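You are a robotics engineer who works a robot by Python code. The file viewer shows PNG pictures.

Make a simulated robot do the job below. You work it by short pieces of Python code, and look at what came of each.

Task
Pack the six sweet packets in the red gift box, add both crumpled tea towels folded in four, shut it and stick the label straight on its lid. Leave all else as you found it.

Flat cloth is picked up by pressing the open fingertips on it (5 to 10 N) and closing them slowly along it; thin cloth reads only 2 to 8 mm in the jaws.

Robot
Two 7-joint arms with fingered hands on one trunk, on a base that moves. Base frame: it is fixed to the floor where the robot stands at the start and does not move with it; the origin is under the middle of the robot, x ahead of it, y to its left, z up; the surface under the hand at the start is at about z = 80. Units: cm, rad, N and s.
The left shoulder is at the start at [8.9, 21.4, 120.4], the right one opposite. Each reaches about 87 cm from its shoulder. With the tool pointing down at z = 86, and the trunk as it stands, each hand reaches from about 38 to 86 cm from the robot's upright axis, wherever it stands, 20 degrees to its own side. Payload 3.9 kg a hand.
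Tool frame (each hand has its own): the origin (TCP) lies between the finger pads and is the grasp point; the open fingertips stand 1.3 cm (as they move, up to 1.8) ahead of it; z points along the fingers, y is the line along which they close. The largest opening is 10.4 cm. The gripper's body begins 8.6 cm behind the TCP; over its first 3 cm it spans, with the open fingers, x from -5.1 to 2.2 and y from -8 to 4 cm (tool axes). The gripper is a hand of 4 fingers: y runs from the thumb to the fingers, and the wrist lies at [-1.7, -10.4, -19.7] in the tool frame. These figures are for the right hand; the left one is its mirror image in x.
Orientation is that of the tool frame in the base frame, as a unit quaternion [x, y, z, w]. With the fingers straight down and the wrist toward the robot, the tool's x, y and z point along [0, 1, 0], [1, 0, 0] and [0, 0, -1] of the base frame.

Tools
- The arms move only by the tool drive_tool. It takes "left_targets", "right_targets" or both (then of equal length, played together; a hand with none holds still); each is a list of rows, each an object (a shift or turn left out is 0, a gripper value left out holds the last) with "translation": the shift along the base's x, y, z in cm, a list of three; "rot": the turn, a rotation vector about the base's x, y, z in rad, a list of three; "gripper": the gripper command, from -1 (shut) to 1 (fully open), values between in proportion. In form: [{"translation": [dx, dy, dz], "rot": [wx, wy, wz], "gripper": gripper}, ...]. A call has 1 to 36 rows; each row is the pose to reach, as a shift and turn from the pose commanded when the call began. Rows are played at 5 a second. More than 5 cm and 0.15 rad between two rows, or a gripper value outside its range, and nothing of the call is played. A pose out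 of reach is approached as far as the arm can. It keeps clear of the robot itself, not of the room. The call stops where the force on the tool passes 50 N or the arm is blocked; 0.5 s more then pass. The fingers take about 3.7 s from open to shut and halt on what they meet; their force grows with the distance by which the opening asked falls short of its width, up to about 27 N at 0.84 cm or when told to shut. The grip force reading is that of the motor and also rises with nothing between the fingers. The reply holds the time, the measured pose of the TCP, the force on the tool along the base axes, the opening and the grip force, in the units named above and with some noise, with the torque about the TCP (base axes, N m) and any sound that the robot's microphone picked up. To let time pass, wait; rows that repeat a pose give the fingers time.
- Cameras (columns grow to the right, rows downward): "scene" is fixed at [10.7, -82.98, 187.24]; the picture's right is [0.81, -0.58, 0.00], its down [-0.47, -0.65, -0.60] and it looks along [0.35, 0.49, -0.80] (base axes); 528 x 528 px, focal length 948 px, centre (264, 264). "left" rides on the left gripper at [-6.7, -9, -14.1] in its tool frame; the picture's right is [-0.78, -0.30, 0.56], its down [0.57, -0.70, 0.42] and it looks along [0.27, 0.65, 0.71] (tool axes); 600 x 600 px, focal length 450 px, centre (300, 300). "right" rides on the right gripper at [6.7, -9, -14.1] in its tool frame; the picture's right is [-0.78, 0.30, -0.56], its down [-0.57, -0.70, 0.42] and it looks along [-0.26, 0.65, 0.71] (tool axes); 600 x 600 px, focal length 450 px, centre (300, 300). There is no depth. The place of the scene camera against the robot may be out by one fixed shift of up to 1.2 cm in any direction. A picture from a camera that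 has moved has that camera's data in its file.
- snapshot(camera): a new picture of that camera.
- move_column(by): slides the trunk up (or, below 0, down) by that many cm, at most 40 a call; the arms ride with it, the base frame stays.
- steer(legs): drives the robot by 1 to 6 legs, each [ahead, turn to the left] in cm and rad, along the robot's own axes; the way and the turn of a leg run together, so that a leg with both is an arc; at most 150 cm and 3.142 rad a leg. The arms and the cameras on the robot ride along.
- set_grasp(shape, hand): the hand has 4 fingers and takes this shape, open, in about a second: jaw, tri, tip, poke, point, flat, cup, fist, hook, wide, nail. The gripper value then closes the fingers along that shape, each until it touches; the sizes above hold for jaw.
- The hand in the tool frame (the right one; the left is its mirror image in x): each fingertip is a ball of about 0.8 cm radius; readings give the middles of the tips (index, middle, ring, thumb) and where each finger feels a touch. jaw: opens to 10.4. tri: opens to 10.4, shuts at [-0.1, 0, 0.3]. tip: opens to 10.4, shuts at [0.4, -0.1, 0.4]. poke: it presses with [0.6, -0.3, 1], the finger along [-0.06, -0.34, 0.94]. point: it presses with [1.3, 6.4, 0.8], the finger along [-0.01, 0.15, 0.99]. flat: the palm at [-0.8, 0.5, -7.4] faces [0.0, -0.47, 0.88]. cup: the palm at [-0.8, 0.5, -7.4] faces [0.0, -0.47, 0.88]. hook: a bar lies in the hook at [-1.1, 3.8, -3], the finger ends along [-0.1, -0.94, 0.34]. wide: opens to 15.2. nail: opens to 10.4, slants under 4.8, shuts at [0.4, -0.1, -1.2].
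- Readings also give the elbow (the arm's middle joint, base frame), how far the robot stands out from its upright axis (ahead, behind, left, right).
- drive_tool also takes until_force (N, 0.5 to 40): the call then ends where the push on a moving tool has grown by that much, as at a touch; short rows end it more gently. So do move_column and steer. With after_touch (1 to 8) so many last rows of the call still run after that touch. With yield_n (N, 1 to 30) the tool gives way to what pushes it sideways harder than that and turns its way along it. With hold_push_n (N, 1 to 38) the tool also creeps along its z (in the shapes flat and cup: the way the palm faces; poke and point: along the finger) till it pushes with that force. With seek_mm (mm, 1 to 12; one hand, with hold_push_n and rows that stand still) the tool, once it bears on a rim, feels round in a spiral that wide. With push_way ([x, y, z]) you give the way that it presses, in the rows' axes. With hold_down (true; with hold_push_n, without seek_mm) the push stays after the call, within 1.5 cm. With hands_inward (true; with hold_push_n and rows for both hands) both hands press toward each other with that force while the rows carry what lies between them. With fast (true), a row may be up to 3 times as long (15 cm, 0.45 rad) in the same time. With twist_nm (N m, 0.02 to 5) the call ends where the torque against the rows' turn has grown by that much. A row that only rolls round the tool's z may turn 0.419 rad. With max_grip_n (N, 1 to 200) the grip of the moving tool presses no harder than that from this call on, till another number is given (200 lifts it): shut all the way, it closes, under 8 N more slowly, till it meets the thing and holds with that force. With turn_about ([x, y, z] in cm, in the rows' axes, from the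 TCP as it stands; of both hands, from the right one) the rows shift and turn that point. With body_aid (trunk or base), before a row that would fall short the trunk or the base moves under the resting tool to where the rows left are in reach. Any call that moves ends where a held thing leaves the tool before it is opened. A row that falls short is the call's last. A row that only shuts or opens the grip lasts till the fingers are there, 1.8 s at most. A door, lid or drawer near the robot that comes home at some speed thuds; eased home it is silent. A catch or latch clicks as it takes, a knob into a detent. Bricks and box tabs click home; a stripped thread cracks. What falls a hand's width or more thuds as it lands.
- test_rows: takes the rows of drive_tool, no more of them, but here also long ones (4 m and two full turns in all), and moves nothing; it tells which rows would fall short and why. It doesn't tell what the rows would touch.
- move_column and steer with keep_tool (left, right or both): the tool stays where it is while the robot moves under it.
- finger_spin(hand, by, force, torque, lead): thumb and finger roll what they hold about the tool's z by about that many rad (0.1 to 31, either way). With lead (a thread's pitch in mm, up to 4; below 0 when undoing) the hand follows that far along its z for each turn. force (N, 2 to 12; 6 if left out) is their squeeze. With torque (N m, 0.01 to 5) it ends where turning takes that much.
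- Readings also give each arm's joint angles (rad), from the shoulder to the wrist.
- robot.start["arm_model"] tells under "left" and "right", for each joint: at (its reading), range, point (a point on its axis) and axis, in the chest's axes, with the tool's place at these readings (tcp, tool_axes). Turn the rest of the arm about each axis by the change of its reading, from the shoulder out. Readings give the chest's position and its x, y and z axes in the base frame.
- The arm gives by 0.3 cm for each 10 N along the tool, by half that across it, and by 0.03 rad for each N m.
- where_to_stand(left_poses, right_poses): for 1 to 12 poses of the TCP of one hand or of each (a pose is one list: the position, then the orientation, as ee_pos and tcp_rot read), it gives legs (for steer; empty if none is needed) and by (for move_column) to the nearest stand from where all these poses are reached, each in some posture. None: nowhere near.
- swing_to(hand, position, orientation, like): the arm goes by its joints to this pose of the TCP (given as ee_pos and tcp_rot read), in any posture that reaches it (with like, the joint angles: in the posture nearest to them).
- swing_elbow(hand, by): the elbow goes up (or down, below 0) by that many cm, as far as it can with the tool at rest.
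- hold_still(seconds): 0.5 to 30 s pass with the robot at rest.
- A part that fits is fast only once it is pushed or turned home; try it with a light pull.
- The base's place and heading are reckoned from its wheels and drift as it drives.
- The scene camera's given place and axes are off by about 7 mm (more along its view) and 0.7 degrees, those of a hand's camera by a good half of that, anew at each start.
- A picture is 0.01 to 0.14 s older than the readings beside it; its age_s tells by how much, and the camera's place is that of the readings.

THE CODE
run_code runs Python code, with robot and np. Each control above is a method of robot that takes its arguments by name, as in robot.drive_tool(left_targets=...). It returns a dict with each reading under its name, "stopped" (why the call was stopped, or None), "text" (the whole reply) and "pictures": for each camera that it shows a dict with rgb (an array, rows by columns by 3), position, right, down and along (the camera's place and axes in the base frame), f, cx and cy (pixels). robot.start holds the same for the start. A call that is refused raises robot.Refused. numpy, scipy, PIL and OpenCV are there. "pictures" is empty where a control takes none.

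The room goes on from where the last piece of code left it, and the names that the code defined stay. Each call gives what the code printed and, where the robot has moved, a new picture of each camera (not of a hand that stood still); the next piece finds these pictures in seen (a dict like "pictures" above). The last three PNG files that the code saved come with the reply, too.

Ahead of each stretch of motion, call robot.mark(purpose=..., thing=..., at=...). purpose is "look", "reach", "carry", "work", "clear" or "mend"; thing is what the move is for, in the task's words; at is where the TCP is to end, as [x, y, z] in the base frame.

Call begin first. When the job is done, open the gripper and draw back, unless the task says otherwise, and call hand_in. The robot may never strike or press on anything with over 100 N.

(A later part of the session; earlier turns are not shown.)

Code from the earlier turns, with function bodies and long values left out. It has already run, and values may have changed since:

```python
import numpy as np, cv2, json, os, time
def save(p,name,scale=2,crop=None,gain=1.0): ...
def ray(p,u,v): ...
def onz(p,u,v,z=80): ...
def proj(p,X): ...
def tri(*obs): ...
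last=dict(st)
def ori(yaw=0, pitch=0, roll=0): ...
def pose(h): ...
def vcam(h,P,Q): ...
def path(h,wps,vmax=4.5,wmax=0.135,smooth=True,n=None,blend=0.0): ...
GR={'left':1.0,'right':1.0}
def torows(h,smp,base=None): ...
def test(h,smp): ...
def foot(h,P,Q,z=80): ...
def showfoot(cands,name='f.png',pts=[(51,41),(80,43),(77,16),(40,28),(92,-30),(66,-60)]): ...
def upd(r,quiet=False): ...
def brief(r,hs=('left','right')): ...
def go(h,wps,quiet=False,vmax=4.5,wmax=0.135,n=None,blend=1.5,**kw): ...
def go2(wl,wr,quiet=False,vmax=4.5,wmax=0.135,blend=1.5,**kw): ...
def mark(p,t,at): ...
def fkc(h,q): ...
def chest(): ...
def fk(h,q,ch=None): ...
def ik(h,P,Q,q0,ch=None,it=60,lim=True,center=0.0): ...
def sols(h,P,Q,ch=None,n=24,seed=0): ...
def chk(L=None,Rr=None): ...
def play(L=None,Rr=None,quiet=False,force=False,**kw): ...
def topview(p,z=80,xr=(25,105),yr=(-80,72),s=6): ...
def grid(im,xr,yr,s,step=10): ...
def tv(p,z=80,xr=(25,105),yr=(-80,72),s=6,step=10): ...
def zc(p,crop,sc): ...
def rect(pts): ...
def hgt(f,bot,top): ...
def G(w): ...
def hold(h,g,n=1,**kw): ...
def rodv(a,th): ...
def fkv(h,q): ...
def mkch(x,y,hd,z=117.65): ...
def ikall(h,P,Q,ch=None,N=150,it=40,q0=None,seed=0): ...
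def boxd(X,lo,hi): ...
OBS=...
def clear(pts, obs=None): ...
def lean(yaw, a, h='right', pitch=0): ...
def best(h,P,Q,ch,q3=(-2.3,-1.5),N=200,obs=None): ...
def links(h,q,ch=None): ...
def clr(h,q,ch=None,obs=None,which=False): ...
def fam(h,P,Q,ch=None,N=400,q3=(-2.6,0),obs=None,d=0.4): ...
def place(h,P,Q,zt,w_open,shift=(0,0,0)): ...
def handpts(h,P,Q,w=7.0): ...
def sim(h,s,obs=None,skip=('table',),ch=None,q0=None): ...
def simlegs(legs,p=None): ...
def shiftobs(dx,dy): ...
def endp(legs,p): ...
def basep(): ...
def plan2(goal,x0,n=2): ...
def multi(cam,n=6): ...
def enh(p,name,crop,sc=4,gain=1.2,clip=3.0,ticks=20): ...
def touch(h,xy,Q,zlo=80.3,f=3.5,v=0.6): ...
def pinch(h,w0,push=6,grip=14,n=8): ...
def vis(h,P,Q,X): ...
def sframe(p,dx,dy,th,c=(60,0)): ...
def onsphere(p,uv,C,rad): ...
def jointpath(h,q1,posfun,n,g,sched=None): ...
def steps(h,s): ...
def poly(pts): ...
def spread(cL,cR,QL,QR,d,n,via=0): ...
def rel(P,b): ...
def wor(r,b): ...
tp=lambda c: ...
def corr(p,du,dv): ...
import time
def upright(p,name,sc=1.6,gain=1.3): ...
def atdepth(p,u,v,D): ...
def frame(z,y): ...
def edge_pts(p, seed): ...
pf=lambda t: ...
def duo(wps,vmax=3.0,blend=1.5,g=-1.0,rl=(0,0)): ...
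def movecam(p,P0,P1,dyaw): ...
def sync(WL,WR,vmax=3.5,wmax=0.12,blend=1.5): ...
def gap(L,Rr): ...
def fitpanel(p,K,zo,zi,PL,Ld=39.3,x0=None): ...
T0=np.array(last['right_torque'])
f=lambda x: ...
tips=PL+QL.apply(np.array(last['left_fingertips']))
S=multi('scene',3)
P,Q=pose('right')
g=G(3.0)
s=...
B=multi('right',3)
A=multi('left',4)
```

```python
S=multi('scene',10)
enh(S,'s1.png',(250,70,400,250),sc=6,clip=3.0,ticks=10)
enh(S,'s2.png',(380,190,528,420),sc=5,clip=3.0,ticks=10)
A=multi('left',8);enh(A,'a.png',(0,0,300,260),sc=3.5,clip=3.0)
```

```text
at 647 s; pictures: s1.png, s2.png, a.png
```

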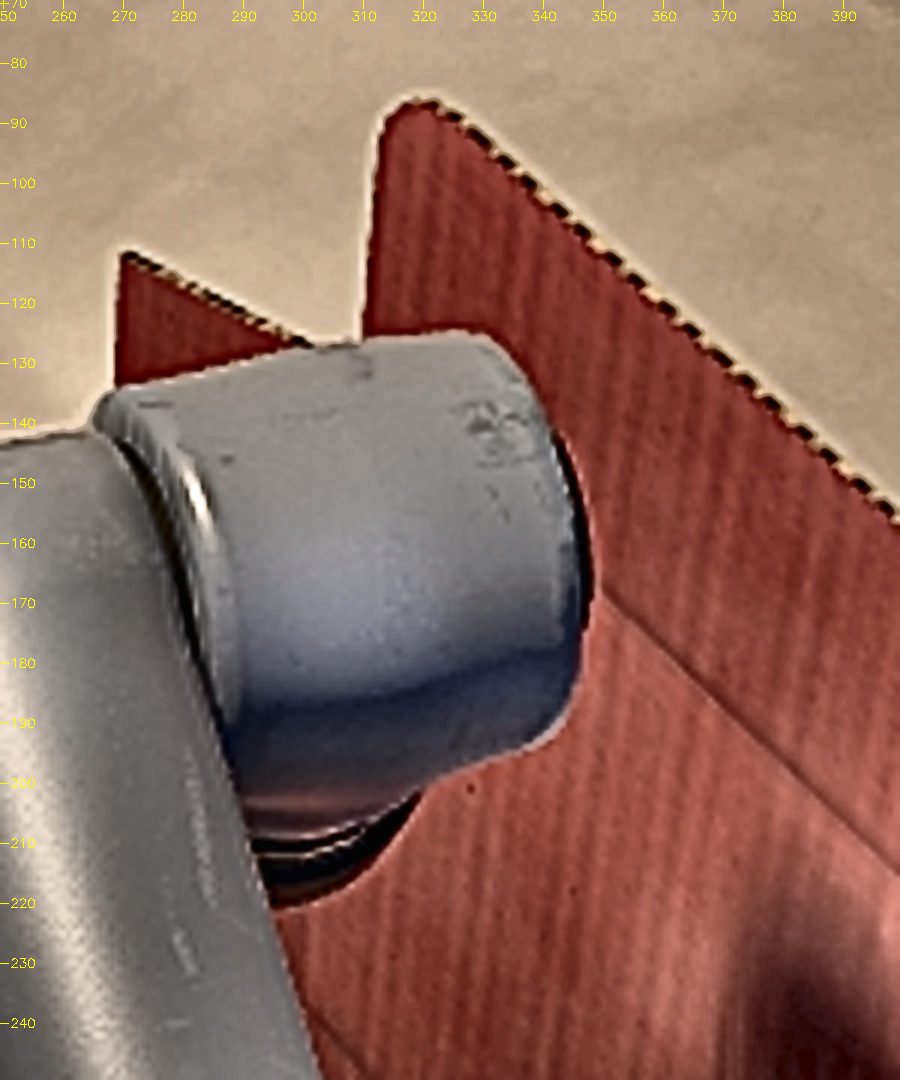

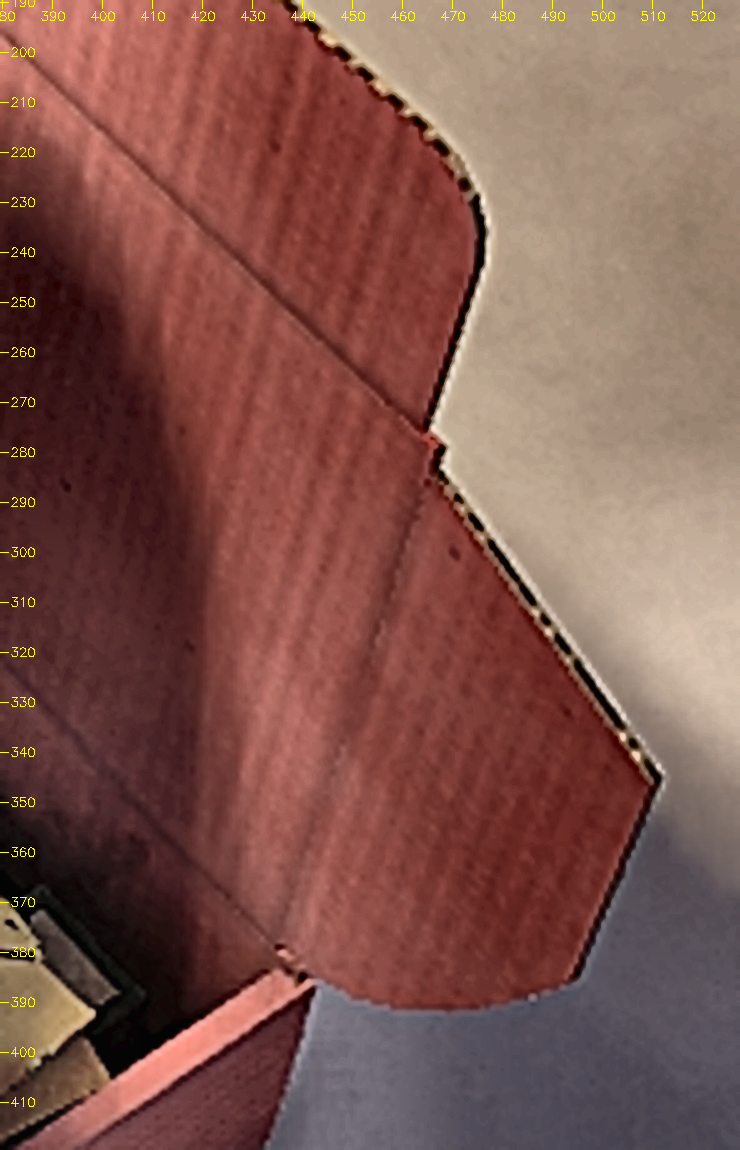

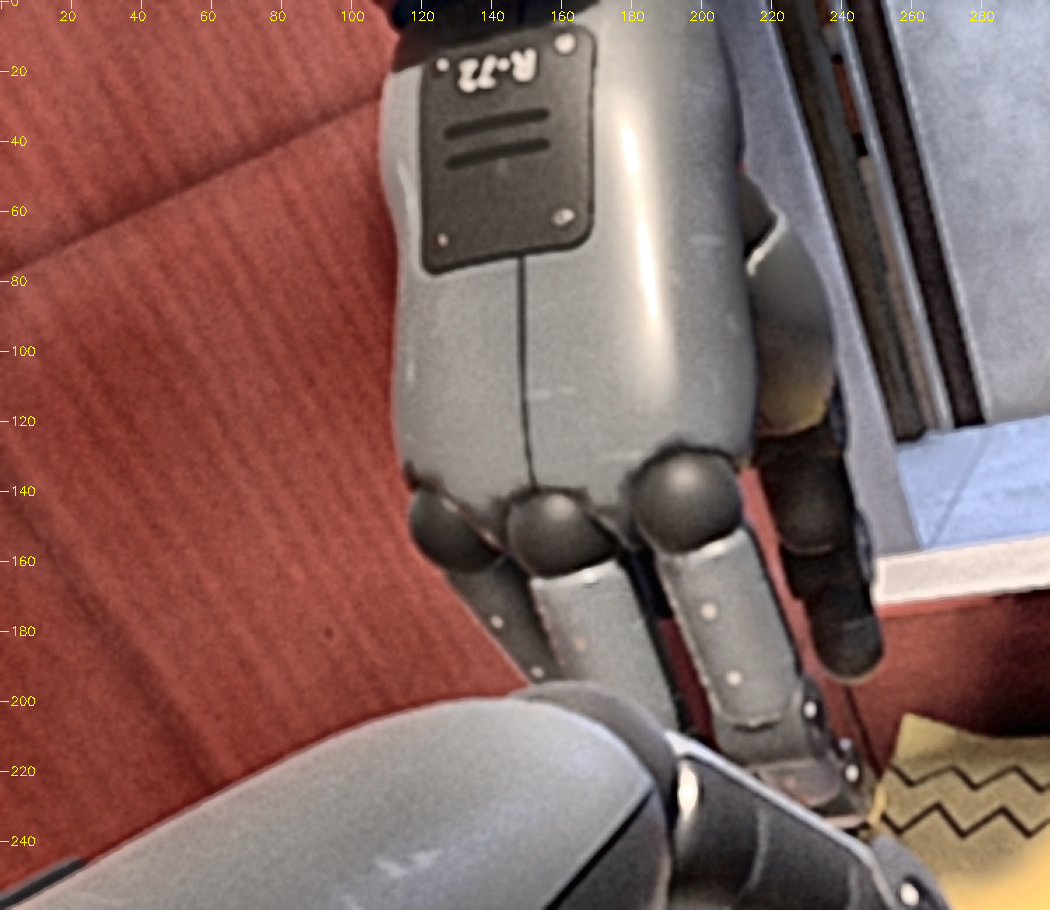

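```python
B=multi('right',6);Bc=corr(B,2,5.5);enh(B,'b.png',(0,140,320,400),sc=3.5,clip=2.0)
print('R near',[onz(Bc,*uv,87.9).round(2) for uv in [(149,181),(300,293),(2,351)]])
Sc=sframe(S,-5.6,0.0,-0.3)
pts={'FLt':((165,304),87.9),'BLt':((294,231),87.9),'FRt':((304,476),87.9),'FRb':((305,507),80),'BRt':((442.5,386),87.9),'FLb':((169,337),80),'hingeR':((436,380),87.9),'BRb':((432,420),80)}
for k,(uv,z) in pts.items(): print(k,onz(Sc,*uv,z).round(2))
print(proj(Sc,tips))
def symtri(p,uvR,uvL,yc):
    q=dict(p);M=np.array([1,-1,1.]);q['position']=np.array(p['position'])*M+[0,2*yc,0]
    for k in('right','down','along'): q[k]=np.array(p[k])*M
    return tri((p,*uvR),(q,*uvL))
for yc in (-34.9,-35.2):
  print(yc)
  for nm,a,b in (('crease',(466,277),(309,128)),('wingtop',(511,345),(270.5,112)),('wingbot',(494,385),(269,159)),('frontcorner',(304,476),(165,304)),('backcorner',(442.5,386),(294,231))):
    print(' ',nm,symtri(Sc,a,b,yc))
```

```text
R near [array([ 33.91, -20.33,  87.9 ]), array([ 44.81, -20.29,  87.9 ]), array([ 33.95, -31.79,  87.9 ])]
FLt [ 34.45 -20.08  87.9 ]
BLt [ 54.88 -20.17  87.9 ]
FRt [ 34.57 -49.03  87.9 ]
FRb [ 34.65 -49.55  80.  ]
BRt [ 54.96 -49.57  87.9 ]
FLb [ 34.39 -19.94  80.  ]
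hingeR [ 54.88 -48.5   87.9 ]
BRb [ 54.58 -49.79  80.  ]
[[133.23 206.64]
 [143.06 201.21]
 [128.67 147.37]
 [101.22 193.16]]
-34.9
  crease (array([ 55.36, -48.2 , 108.16]), [0.0, 0.0])
  wingtop (array([ 55.31, -55.76, 104.83]), [0.01, 0.01])
  wingbot (array([ 55.12, -55.69,  96.64]), [0.05, 0.05])
  frontcorner (array([ 34.29, -49.28,  88.62]), [0.06, 0.06])
  backcorner (array([ 54.88, -49.6 ,  87.98]), [0.04, 0.04])
-35.2
  crease (array([ 55.04, -48.42, 108.66]), [0.0, 0.0])
  wingtop (array([ 54.99, -55.93, 105.35]), [0.01, 0.01])
  wingbot (array([ 54.8 , -55.86,  97.21]), [0.05, 0.05])
  frontcorner (array([ 34.11, -49.49,  89.24]), [0.06, 0.06])
  backcorner (array([ 54.57, -49.8 ,  88.6 ]), [0.04, 0.04])
at 647 s; pictures: b.png
```

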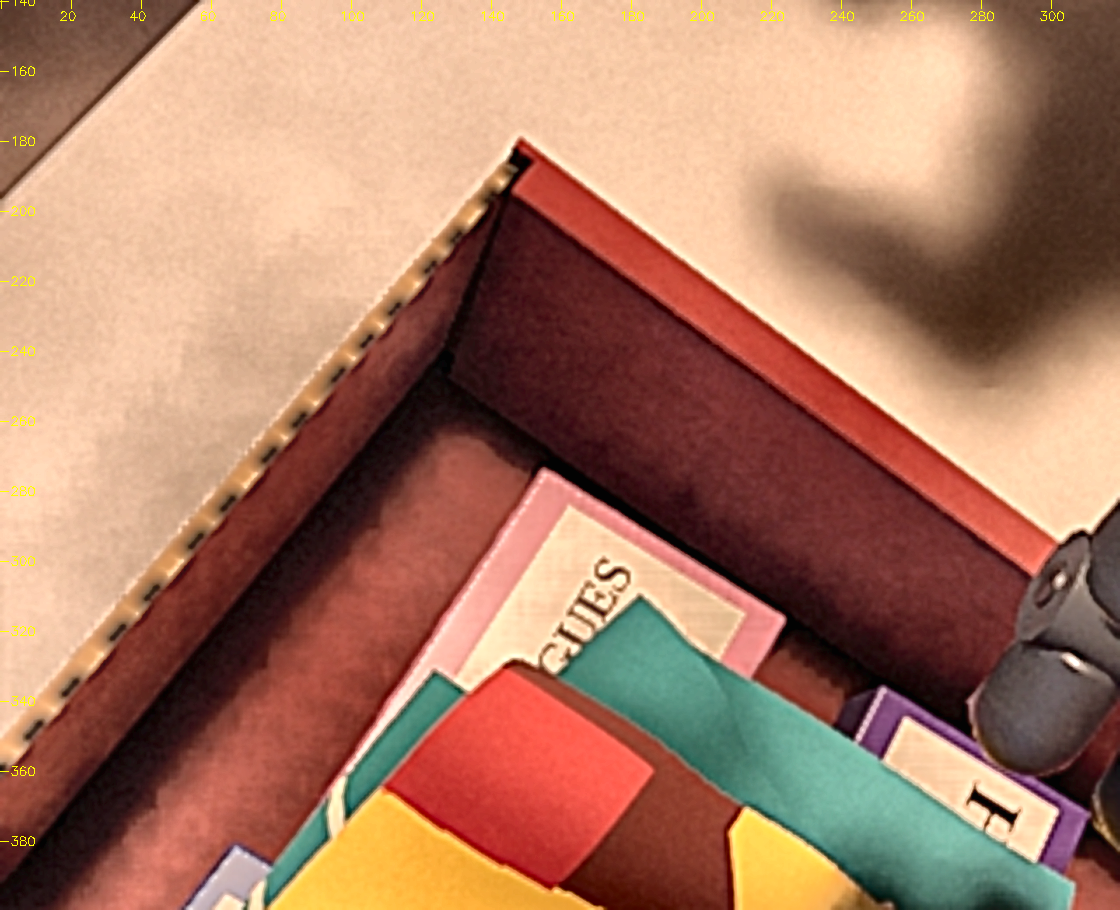

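```python
def onx(p,u,v,x):
    o,d=ray(p,u,v);return o+d*(x-o[0])/d[0]
print([onx(Sc,*uv,55.55).round(1) for uv in [(330,92),(395,154),(440,192),(465,215)]])
print('wing curve',[onx(Sc,*uv,54.95).round(1) for uv in [(443,386),(455,390.5),(470,391.5),(482,389.5),(494,385)]])
print('pink',[onz(Bc,*uv,82.8).round(1) for uv in [(155,273),(223,316)]],'purple',[onz(Bc,*uv,82.8).round(1) for uv in [(252,336),(310,372)]],'teal',onz(Bc,183,310,83.8).round(1))
print('green',onz(Sc,409,388,82.8).round(1),'yellow',onz(Sc,402,404,85.5).round(1),onz(Sc,398,392,86.3).round(1))
def tipsat(h,w): # tool-frame centre of index+middle tips for opening w (tri)
    return np.array([0,w/2+0.8,0.38])
def flapball(phi,d=5.2,off=0.95,C=(55.1,108.1),al=91.5):
    th=np.radians(180-al+phi);return np.array([C[0]+d*np.cos(th)+off*np.sin(th),0,C[1]+d*np.sin(th)-off*np.cos(th)])
def hookpose(ball,y,pitch,w=7,yaw=0):
    Q=ori(yaw,pitch,0);b=np.array(ball,float);b[1]=y;return b-Q.apply(tipsat('right',w)),Q
Ql=ori(55,0,-88);pl=np.array([54.75,-24.3,103])-Ql.apply([0,0.8,0.4])
p0,Q0=hookpose(flapball(0,off=2.0),-36,6);print(pl,p0)
WL=[((40,-12,100),ori(-15,5,-55),G(2)),((46,-17,102),ori(35,0,-80),G(1)),(pl-Ql.apply([0,0,3]),Ql,G(0.6)),(pl-Ql.apply([0,0,0.9]),Ql,G(0.6))]
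WR=[((43,-34,106),ori(55,-4,0),G(5)),((46,-36,118),ori(12,6,0),G(7)),(p0+[0,0,5],Q0,G(7)),(p0,Q0,G(7))]
L,Rr=sync(WL,WR,3.5,0.125,1.2)
print(len(L),chk(L,Rr)[1][:300],gap(L,Rr).round(0));sim('left',L);sim('right',Rr)
```

```text
[array([ 55.6, -24.6, 116. ]), array([ 55.6, -35.5, 115.5]), array([ 55.6, -42.3, 115.9]), array([ 55.6, -46. , 115.8])]
wing curve [array([ 55. , -49.6,  88. ]), array([ 55. , -51.4,  89.5]), array([ 55. , -53.3,  92. ]), array([ 55. , -54.6,  94.4]), array([ 55. , -55.8,  97. ])]
pink [array([ 37. , -22.8,  82.8]), array([ 42.3, -22.6,  82.8])] purple [array([ 44.8, -22.6,  82.8]), array([ 49.9, -22.3,  82.8])] teal [ 39.8 -24.1  83.8]
green [ 53.9 -45.6  82.8] yellow [ 50.5 -47.7  85.5] [ 50.9 -46.5  86.3]
[ 53.96 -24.73 103.01] [ 52.92 -36.   113.17]
21 every row is in reach
left fingertips at the last pose, as now bent (base frame): [[55.1, -22.3, 103.9], [55.1, -22.2, 101.9], [48.3, -21.7, 100.2], [51.8, -26.8, 103.0]]
right fingertips at the last pose, as now bent (base frame): [[55.2, -35.1, 113.0], [55.2, -37.1, 113.0], [51.7, -39.1, 118.4], [ [ 9. 10. 10. 11. 12. 13. 14. 15. 16. 17. 17. 18. 19. 20. 20. 21. 20. 19. 17. 14. 13.]
sim: n=21 ikfail=3 arm 10.8 (box4 row 17) hand -0.0 (lid row 20) qend=[-0.23 -0.35 -0.22  2.24 -0.11 -0.57  1.23]
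sim: n=21 ikfail=0 arm 4.8 (lid4 row 0) hand -0.6 (lid row 19) qend=[ 1.24  0.56 -0.79  1.83  0.69 -1.76  1.14]
at 647 s; pictures: scene
```

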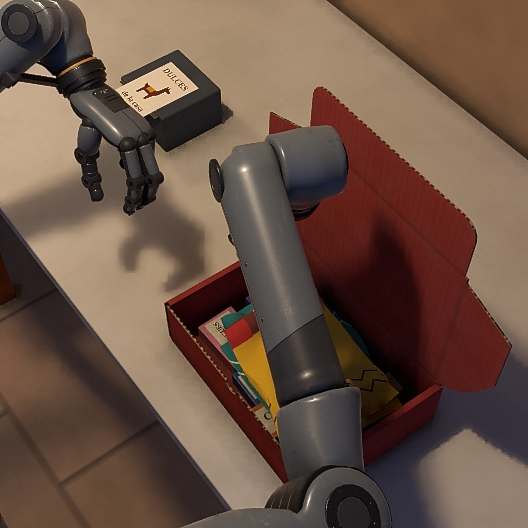

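```python
Ql=ori(50,0,-88);pl=np.array([54.75,-24.3,103])-Ql.apply([0,1.0,0.4])
p0,Q0=hookpose(flapball(0,d=5.6,off=2.0,C=(55.1,108.1)),-36,6)
WL=[((41,-12,100),ori(-15,5,-55),G(2)),((47,-17,102),ori(32,0,-80),G(0.5)),(pl-Ql.apply([0,0,3]),Ql,-0.97),(pl-Ql.apply([0,0,1.0]),Ql,-0.97)]
WR=[((43,-34,106),ori(55,-4,0),G(5)),((46,-36,119.3),ori(12,6,0),G(7)),(p0+[0.3,0,5.8],Q0,G(7)),(p0,Q0,G(7))]
L,Rr=sync(WL,WR,3.5,0.125,0.9)
print([ (p+Q.apply(tipsat('right',(g+1)*5.2)))[[0,2]].round(1).tolist() for p,Q,g in Rr[-8:]])
mark('reach','red gift box lid flap',p0)
r=play(L,Rr,max_grip_n=8)
B=multi('right',4);A=multi('left',4);S=multi('scene',4);upright(B,'r.png');upright(A,'l.png')
print(last['left_joint angles'],last['left_fingertips'],last['right_fingertips'])
```

```text
[[49.0, 116.0], [49.7, 117.8], [51.0, 119.0], [53.2, 119.4], [55.7, 119.3], [57.1, 118.0], [57.3, 115.2], [57.2, 113.6]]
t=652.5 stopped=None
  L p=[53.01, -24.25, 103.08] F=[0.6, -0.9, -0.4] w=0.0 gf=2.8
  R p=[52.93, -36.1, 113.57] F=[-0.8, 0.3, -0.2] w=6.85 gf=0.1
  extra: {"left joints allow a turn about the tool's z of": [0.349, -1.92], "right joints allow a turn about the tool's z of": [1.92, -2.443]}
[-0.023, 0.22, -0.405, 2.005, -0.752, -0.56, 2.436] [[-0.71, 0.58, 0.46], [1.09, 0.47, 0.33], [3.0, -0.75, -5.75], [0.03, -0.56, 0.37]] [[1.04, 4.17, 0.35], [-1.07, 4.2, 0.34], [-2.98, -0.66, -5.39], [0.0, -4.28, 0.36]]
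at 655 s; pictures: scene, right, left, r.png, l.png
```

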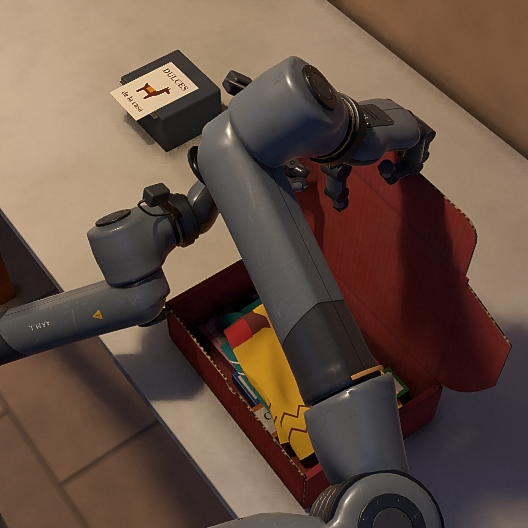

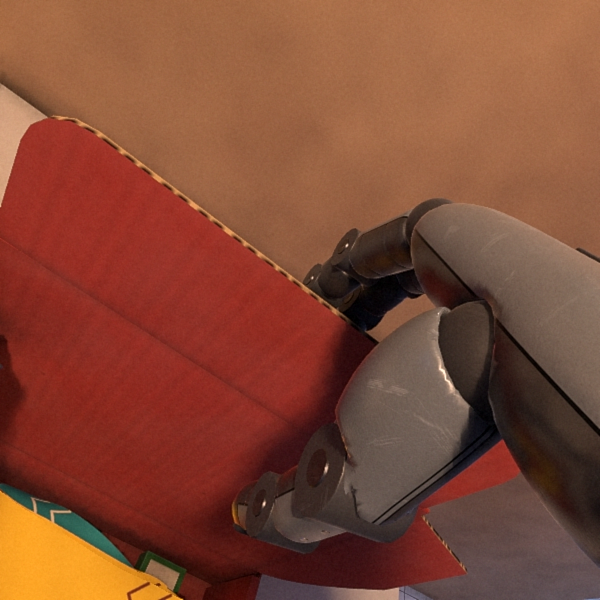

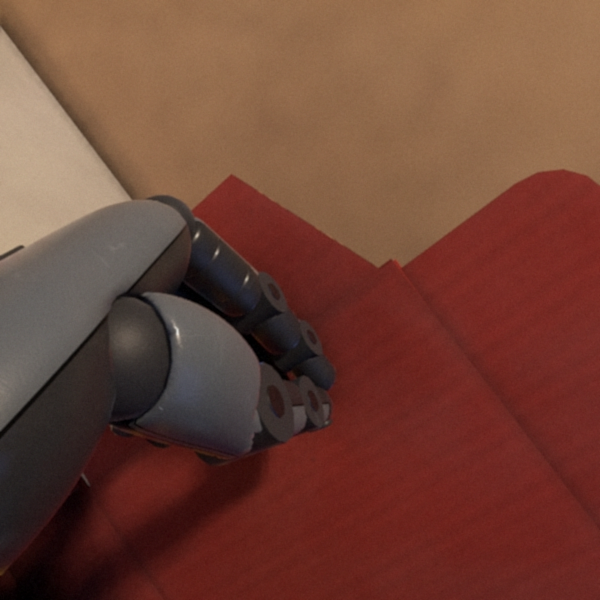

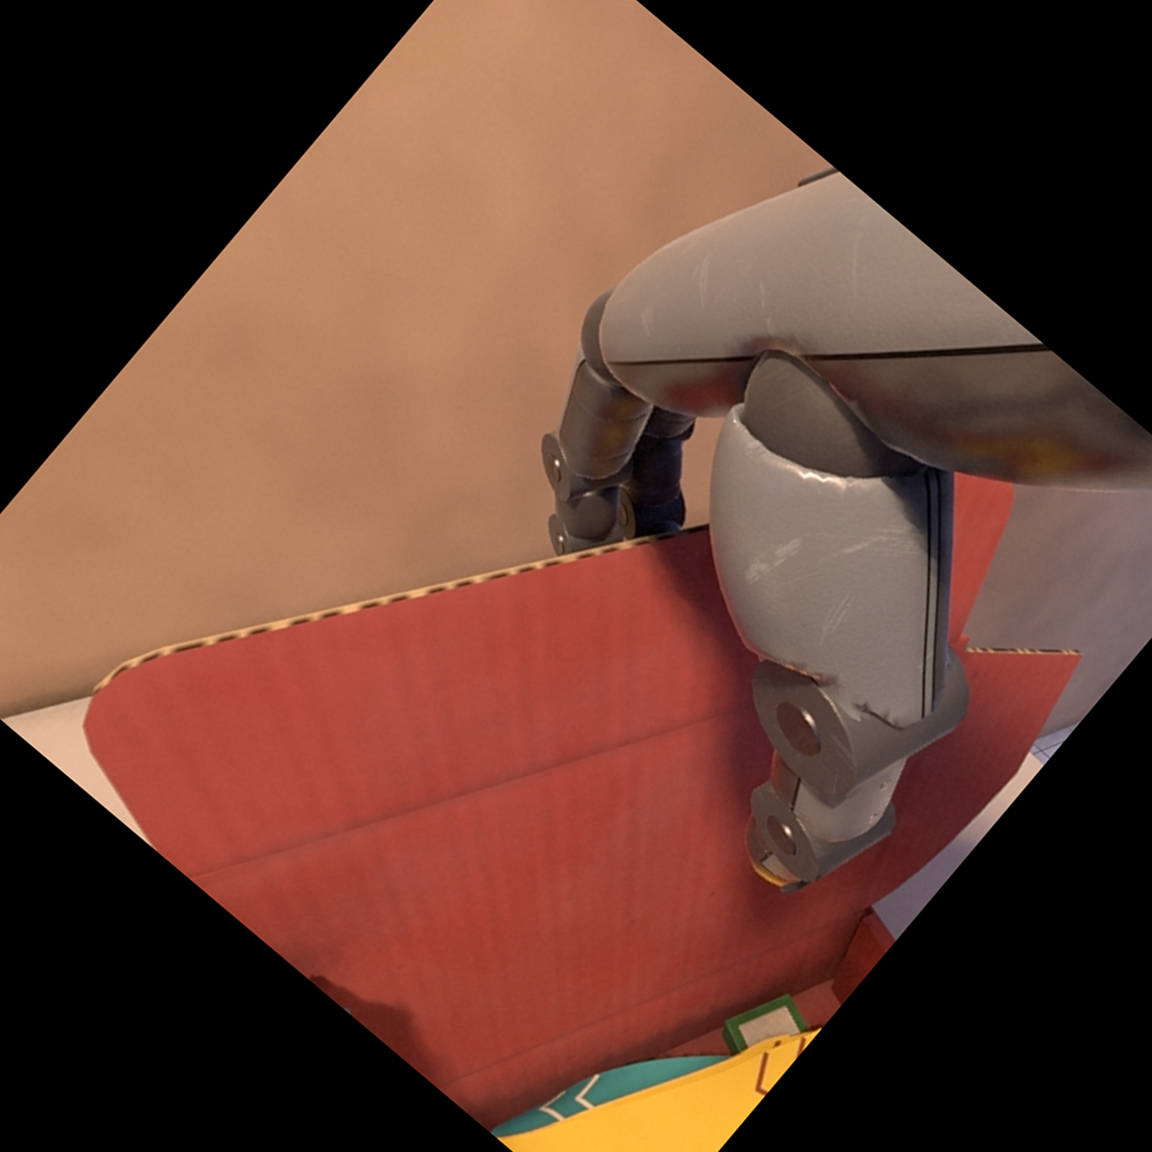

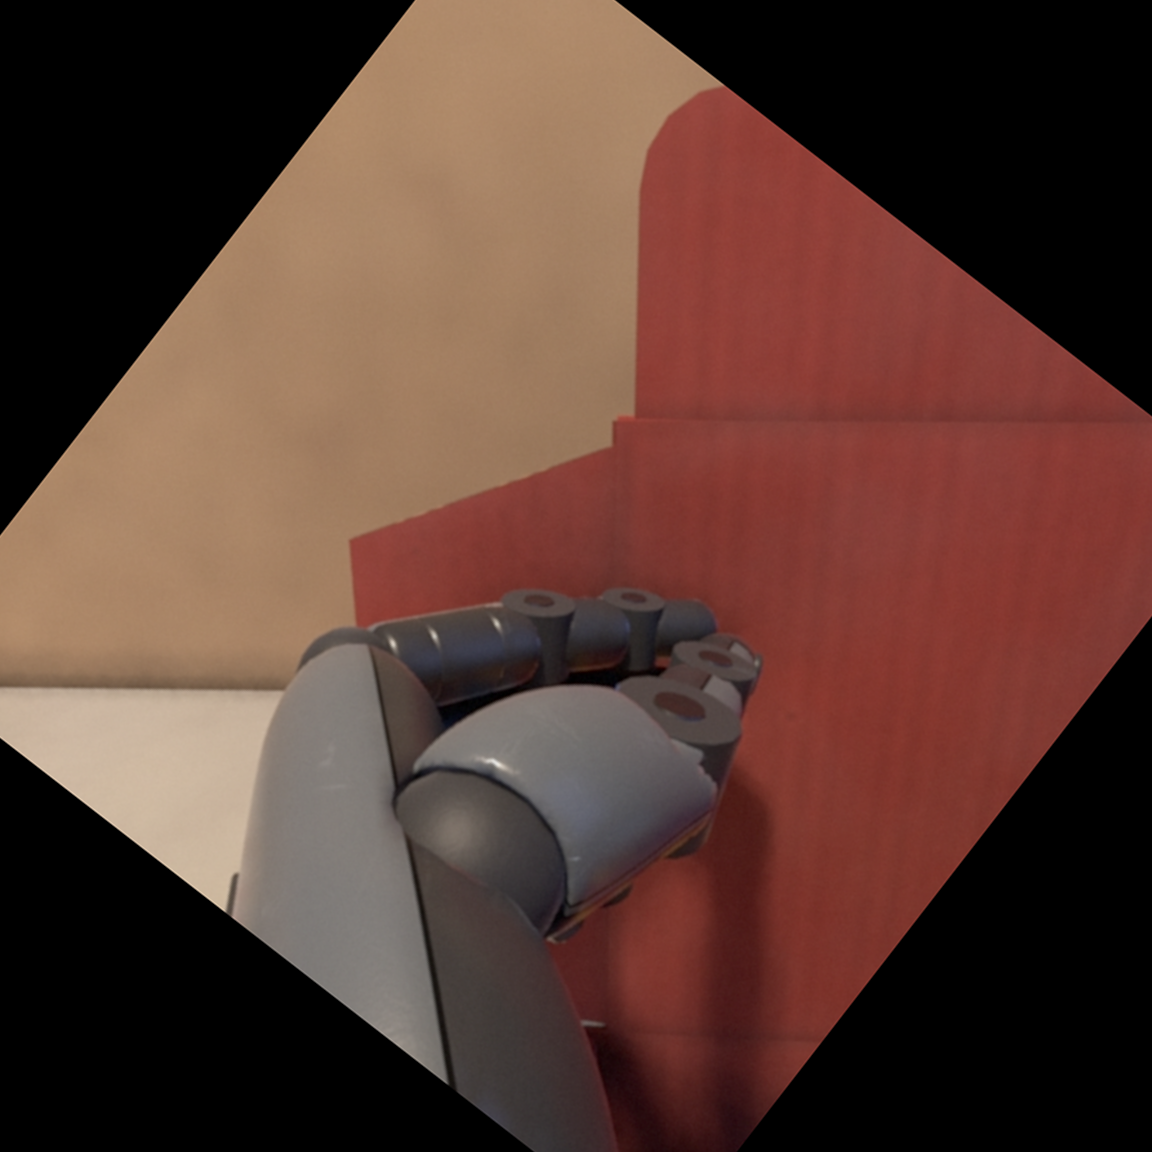

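```python
Ac=corr(A,4,5);Bc=corr(B,2,5.5)
for x in (54.5,55,55.5,56,56.5):
    a=onx(Ac,391,261,x+0.5);b=onx(Ac,85,478,x);c=onx(Ac,232,175,x+0.4);print(x,a.round(2),b.round(2),c.round(2),np.linalg.norm(a-b).round(2))
for x in (54.5,55,55.5):
    print('R',x,onx(Bc,200,197,x+0.15).round(2),onx(Bc,4,238,x).round(2),onx(Bc,286,420,x).round(2),onx(Bc,428,511,x).round(2),onx(Bc,466,574,x).round(2),onx(Bc,262,577,x-0.5).round(2))
```

```text
54.5 [ 55.   -22.16 108.69] [ 54.5  -21.57  89.9 ] [ 54.9  -15.17 105.62] 18.8
55 [ 55.5  -22.16 108.64] [ 55.   -21.55  89.33] [ 55.4  -14.97 105.49] 19.33
55.5 [ 56.   -22.16 108.6 ] [ 55.5  -21.53  88.77] [ 55.9  -14.78 105.37] 19.85
56 [ 56.5  -22.16 108.56] [ 56.   -21.52  88.2 ] [ 56.4  -14.59 105.24] 20.38
56.5 [ 57.   -22.15 108.52] [ 56.5  -21.5   87.63] [ 56.9  -14.39 105.12] 20.9
R 54.5 [ 54.65 -28.62 116.85] [ 54.5  -23.22 109.07] [ 54.5  -37.9  109.05] [ 54.5  -47.89 109.09] [ 54.5  -55.34 105.5 ] [ 54.   -50.13  88.61]
R 55 [ 55.15 -28.6  116.45] [ 55.   -22.97 108.35] [ 55.   -38.25 108.33] [ 55.   -48.65 108.37] [ 55.   -56.41 104.62] [ 54.5  -51.03  86.97]
R 55.5 [ 55.65 -28.57 116.05] [ 55.5  -22.71 107.62] [ 55.5 -38.6 107.6] [ 55.5  -49.42 107.65] [ 55.5  -57.48 103.75] [ 55.   -51.92  85.33]
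at 655 s; pictures: none, as the robot has not moved
```

```python
C=(54.85,108.25)
PL,QL=pose('left');pl=PL+[1.3,0,-1.2]
s=[]
for phi,off in [(0,1.5),(0,1.0),(7,0.95),(17,0.95),(28,0.95),(40,0.95),(52,0.95),(64,0.95),(76,0.95),(88,0.95),(99,0.95),(108,0.95),(113,0.95)]:
    p,Q=hookpose(flapball(phi,d=5.6,off=off,C=C,al=90.7),-36,6+phi*0.24);s.append((p,Q,G(7)))
L=[(PL+(pl-PL)*0.6,QL,GR['left'])]+[(pl,QL,GR['left'])]*(len(s)-1)
print(chk(L,s)[0],gap(L,s).round(1))
mark('work','red gift box lid flap',s[-1][0])
r=play(L,s)
B=multi('right',4);A=multi('left',4);S=multi('scene',4);upright(B,'r.png');upright(A,'l.png')
```

```text
True [13.6 13.9 13.4 12.8 12.2 11.5 10.7  9.7  8.7  7.7  7.   6.4  6.2]
t=660.2 stopped=None
  L p=[54.06, -24.07, 101.58] F=[-4.4, -0.2, -6.6] w=0.0 gf=3.0
  R p=[45.26, -35.82, 106.02] F=[-0.4, 0.7, 13.3] w=7.1 gf=0.1
  extra: {'left_touch': [[-0.85, 0.23, 0.93], None, None, None], 'right_touch': [[1.23, 4.14, 0.36], [-1.04, 3.83, 0.46], [-3.35, 3.21, -3.98], None], "left joints allow a turn about the tool's z of": [0.175, -2.094], "right joints allow a turn about the tool's z of": [0.524, -4.887]}
at 660 s; pictures: scene, right, left, r.png, l.png
```

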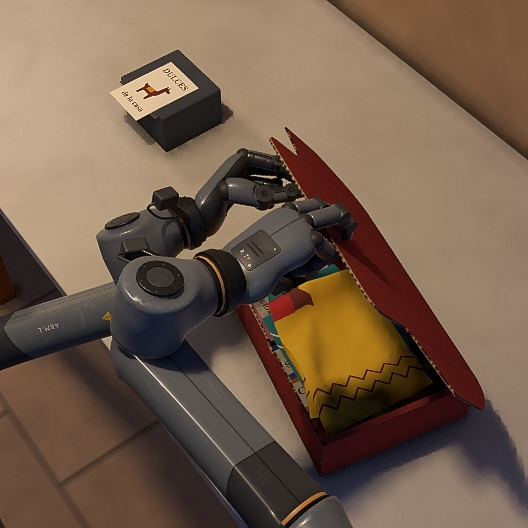

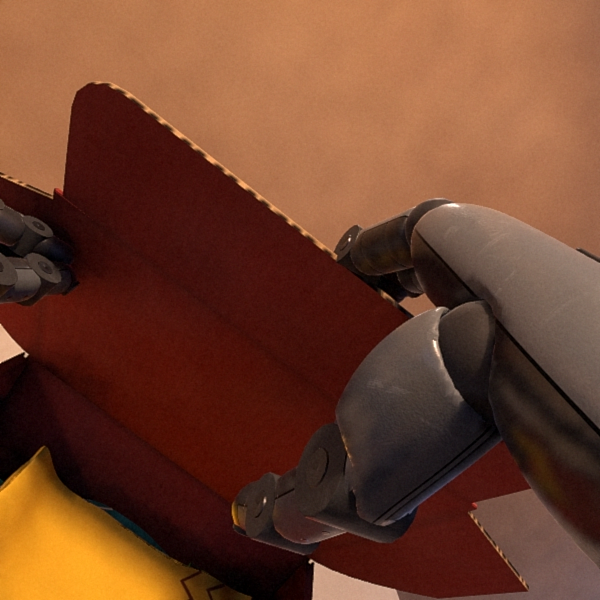

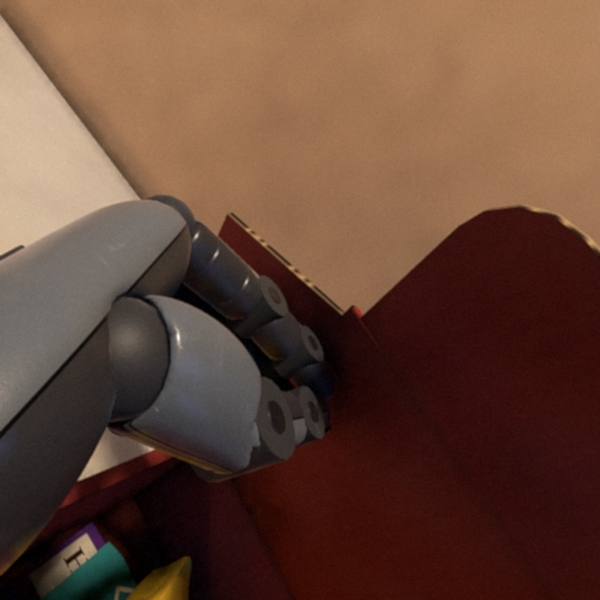

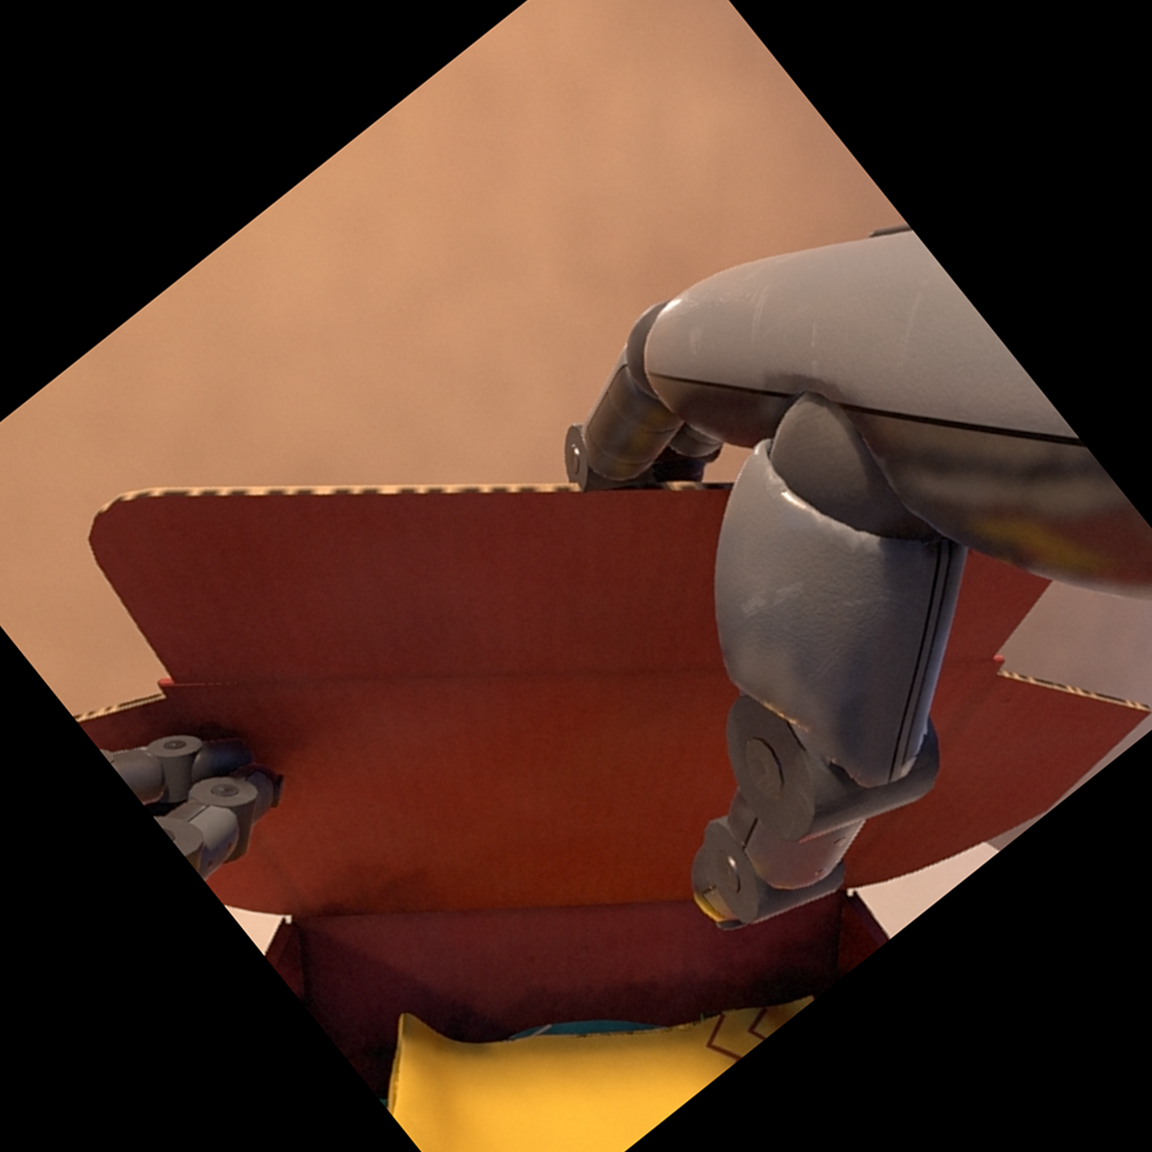

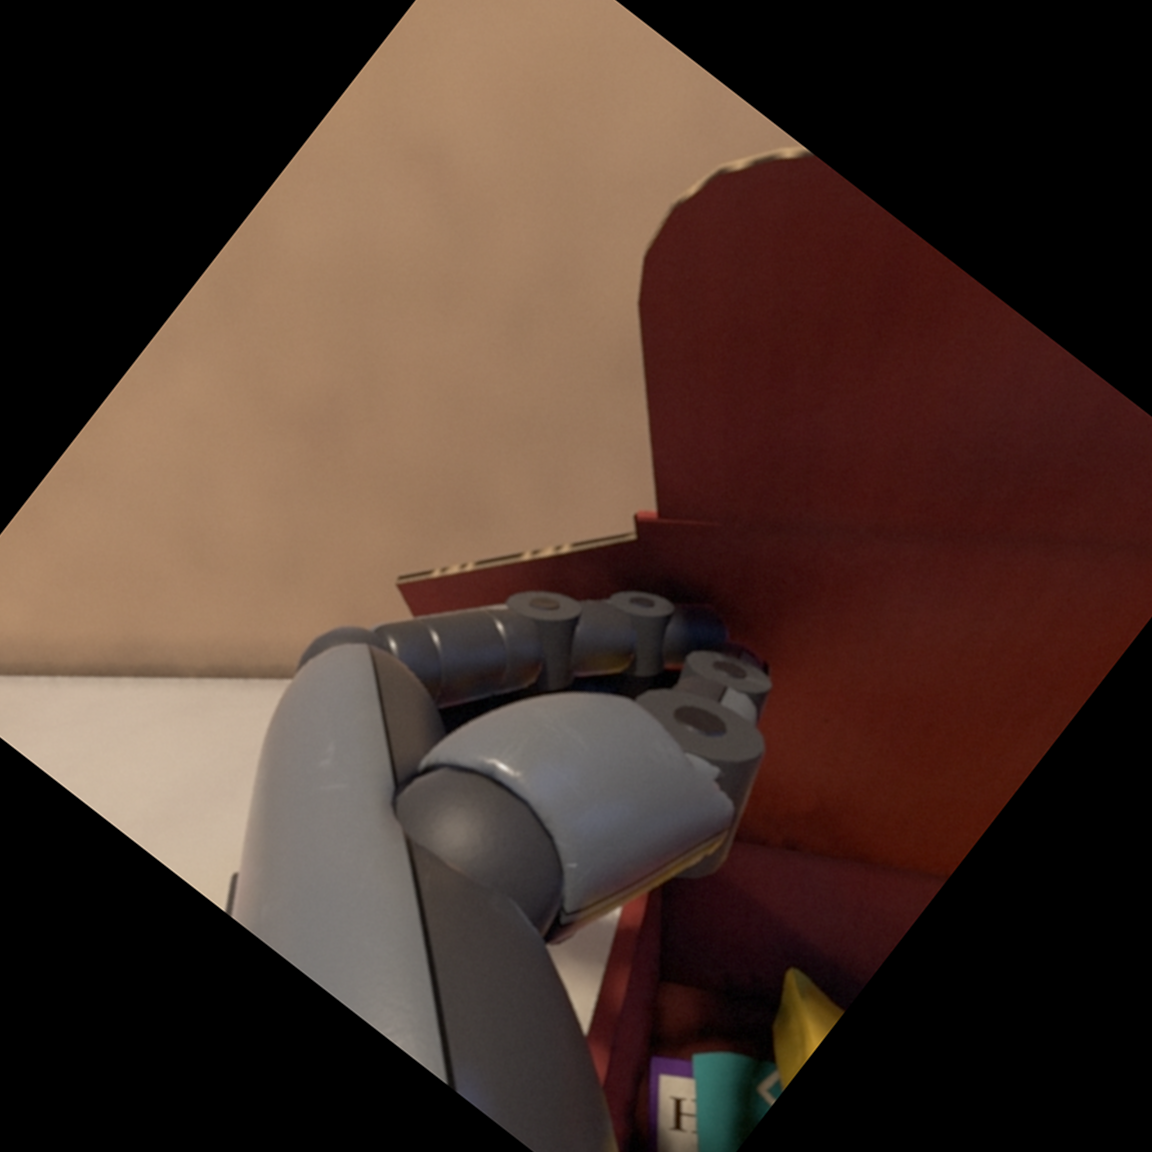

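```python
S=multi('scene',8);enh(S,'s.png',(220,110,500,500),sc=3.2,clip=3.0)
print(last['right_fingertips'],last['left_fingertips'],last['right_torque'],last['left_torque']);print(r['text'][:1500])
```

```text
[[1.18, 4.73, 0.25], [-1.12, 4.45, 0.41], [-2.95, -0.86, -5.61], [-0.05, -4.47, 0.26]] [[-0.71, 0.2, 0.33], [1.09, 0.34, 0.34], [3.01, -0.59, -5.97], [0.17, -0.82, 0.16]] [0.58, -1.01, -0.59] [-0.05, -0.03, 0.08]
time_s: 660.2
left_ee_pos: [54.06, -24.07, 101.58]
left_tcp_rot: [0.246, 0.677, -0.237, 0.652]
left_contact_force: [-4.4, -0.2, -6.6]
left_torque: [-0.05, -0.03, 0.08]
left_gripper_width: 0.0
left_gripper_force: 3.0
left_shape: tri
left_fingertips: [[-0.71, 0.2, 0.33], [1.09, 0.34, 0.34], [3.01, -0.59, -5.97], [0.17, -0.82, 0.16]]
left_touch: [[-0.85, 0.23, 0.93], -, -, -]
left_joint angles: [-0.014, 0.192, -0.382, 1.936, -0.778, -0.51, 2.456]
left_elbow: [1.69, -8.7, 89.29]
right_ee_pos: [45.26, -35.82, 106.02]
right_tcp_rot: [0.68, 0.667, 0.221, 0.21]
right_contact_force: [-0.4, 0.7, 13.3]
right_torque: [0.58, -1.01, -0.59]
right_gripper_width: 7.1
right_gripper_force: 0.1
right_shape: tri
right_fingertips: [[1.18, 4.73, 0.25], [-1.12, 4.45, 0.41], [-2.95, -0.86, -5.61], [-0.05, -4.47, 0.26]]
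right_touch: [[1.23, 4.14, 0.36], [-1.04, 3.83, 0.46], [-3.35, 3.21, -3.98], -]
right_joint angles: [1.033, 0.749, -1.246, 2.267, -0.068, -1.665, 1.566]
right_elbow: [23.39, -71.52, 109.31]
left joints allow a turn about the tool's z of: [0.175, -2.094]
right joints allow a turn about the tool's z of: [0.524, -4.887]
trunk travel left (down, up): [-63.1, 30.9]
robot x, y, heading: [-8.36, -35.53, -0.028]
stands out: [64.0, 24.0, 33.0, 42.0]
chest position: [-8.49, -35.14, 117.9]
chest axes: [[0.9997, -0.0263, 0.0016], [0.0263, 0.9997, -0.0003], [-0.0016, 0.0004, 1.0]]
at 660 s; pictures: s.png
```

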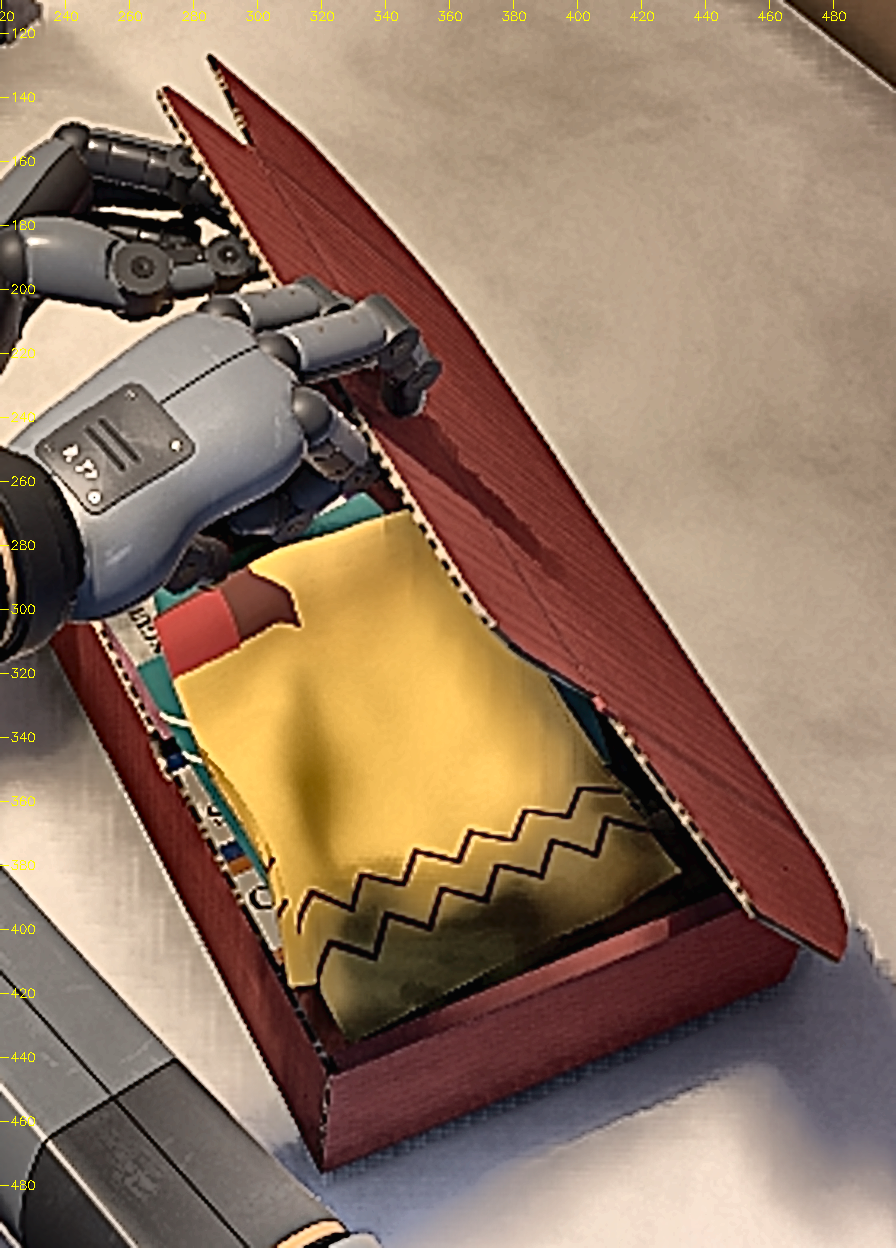

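```python
Sc=sframe(S,-5.6,0.0,-0.3);Bc=corr(B,2,5.5);Ac=corr(A,4,5)
print('FRt',onz(Sc,323,446,87.9),'FRb',onz(Sc,321,475,80),'BRb',onz(Sc,466,415,80),'front',onz(Sc,252,304,87.9),onz(Sc,238,310,80))
enh(B,'b.png',(0,60,600,600),sc=2,clip=3.0,gain=1.8,ticks=40)
for nm,a,b in (('creaseR',(407,330),(473,503)),('creaseL',(297,156),(57,190)),('wingtopR',(454,396),(529,589))):
    print(nm,tri((Sc,*a),(Bc,*b)))
print('hingeL',onz(Bc,26,353,87.9),'hingeR',onz(Bc,311,560,87.9))
print(T0)
```

```text
FRt [ 38.56 -47.38  87.9 ] FRb [ 38.69 -47.45  80.  ] BRb [ 58.53 -51.78  80.  ] front [ 43.4  -26.55  87.9 ] [ 44.36 -21.78  80.  ]
creaseR (array([ 47.68, -48.31, 105.05]), [0.08, 0.08])
creaseL (array([ 53.34, -22.31, 104.95]), [0.27, 0.27])
wingtopR (array([ 47.76, -55.95, 102.33]), [0.05, 0.05])
hingeL [ 65.11 -23.55  87.9 ] hingeR [ 58.85 -52.53  87.9 ]
[ 0.04 -0.17 -0.1 ]
at 660 s; pictures: b.png
```

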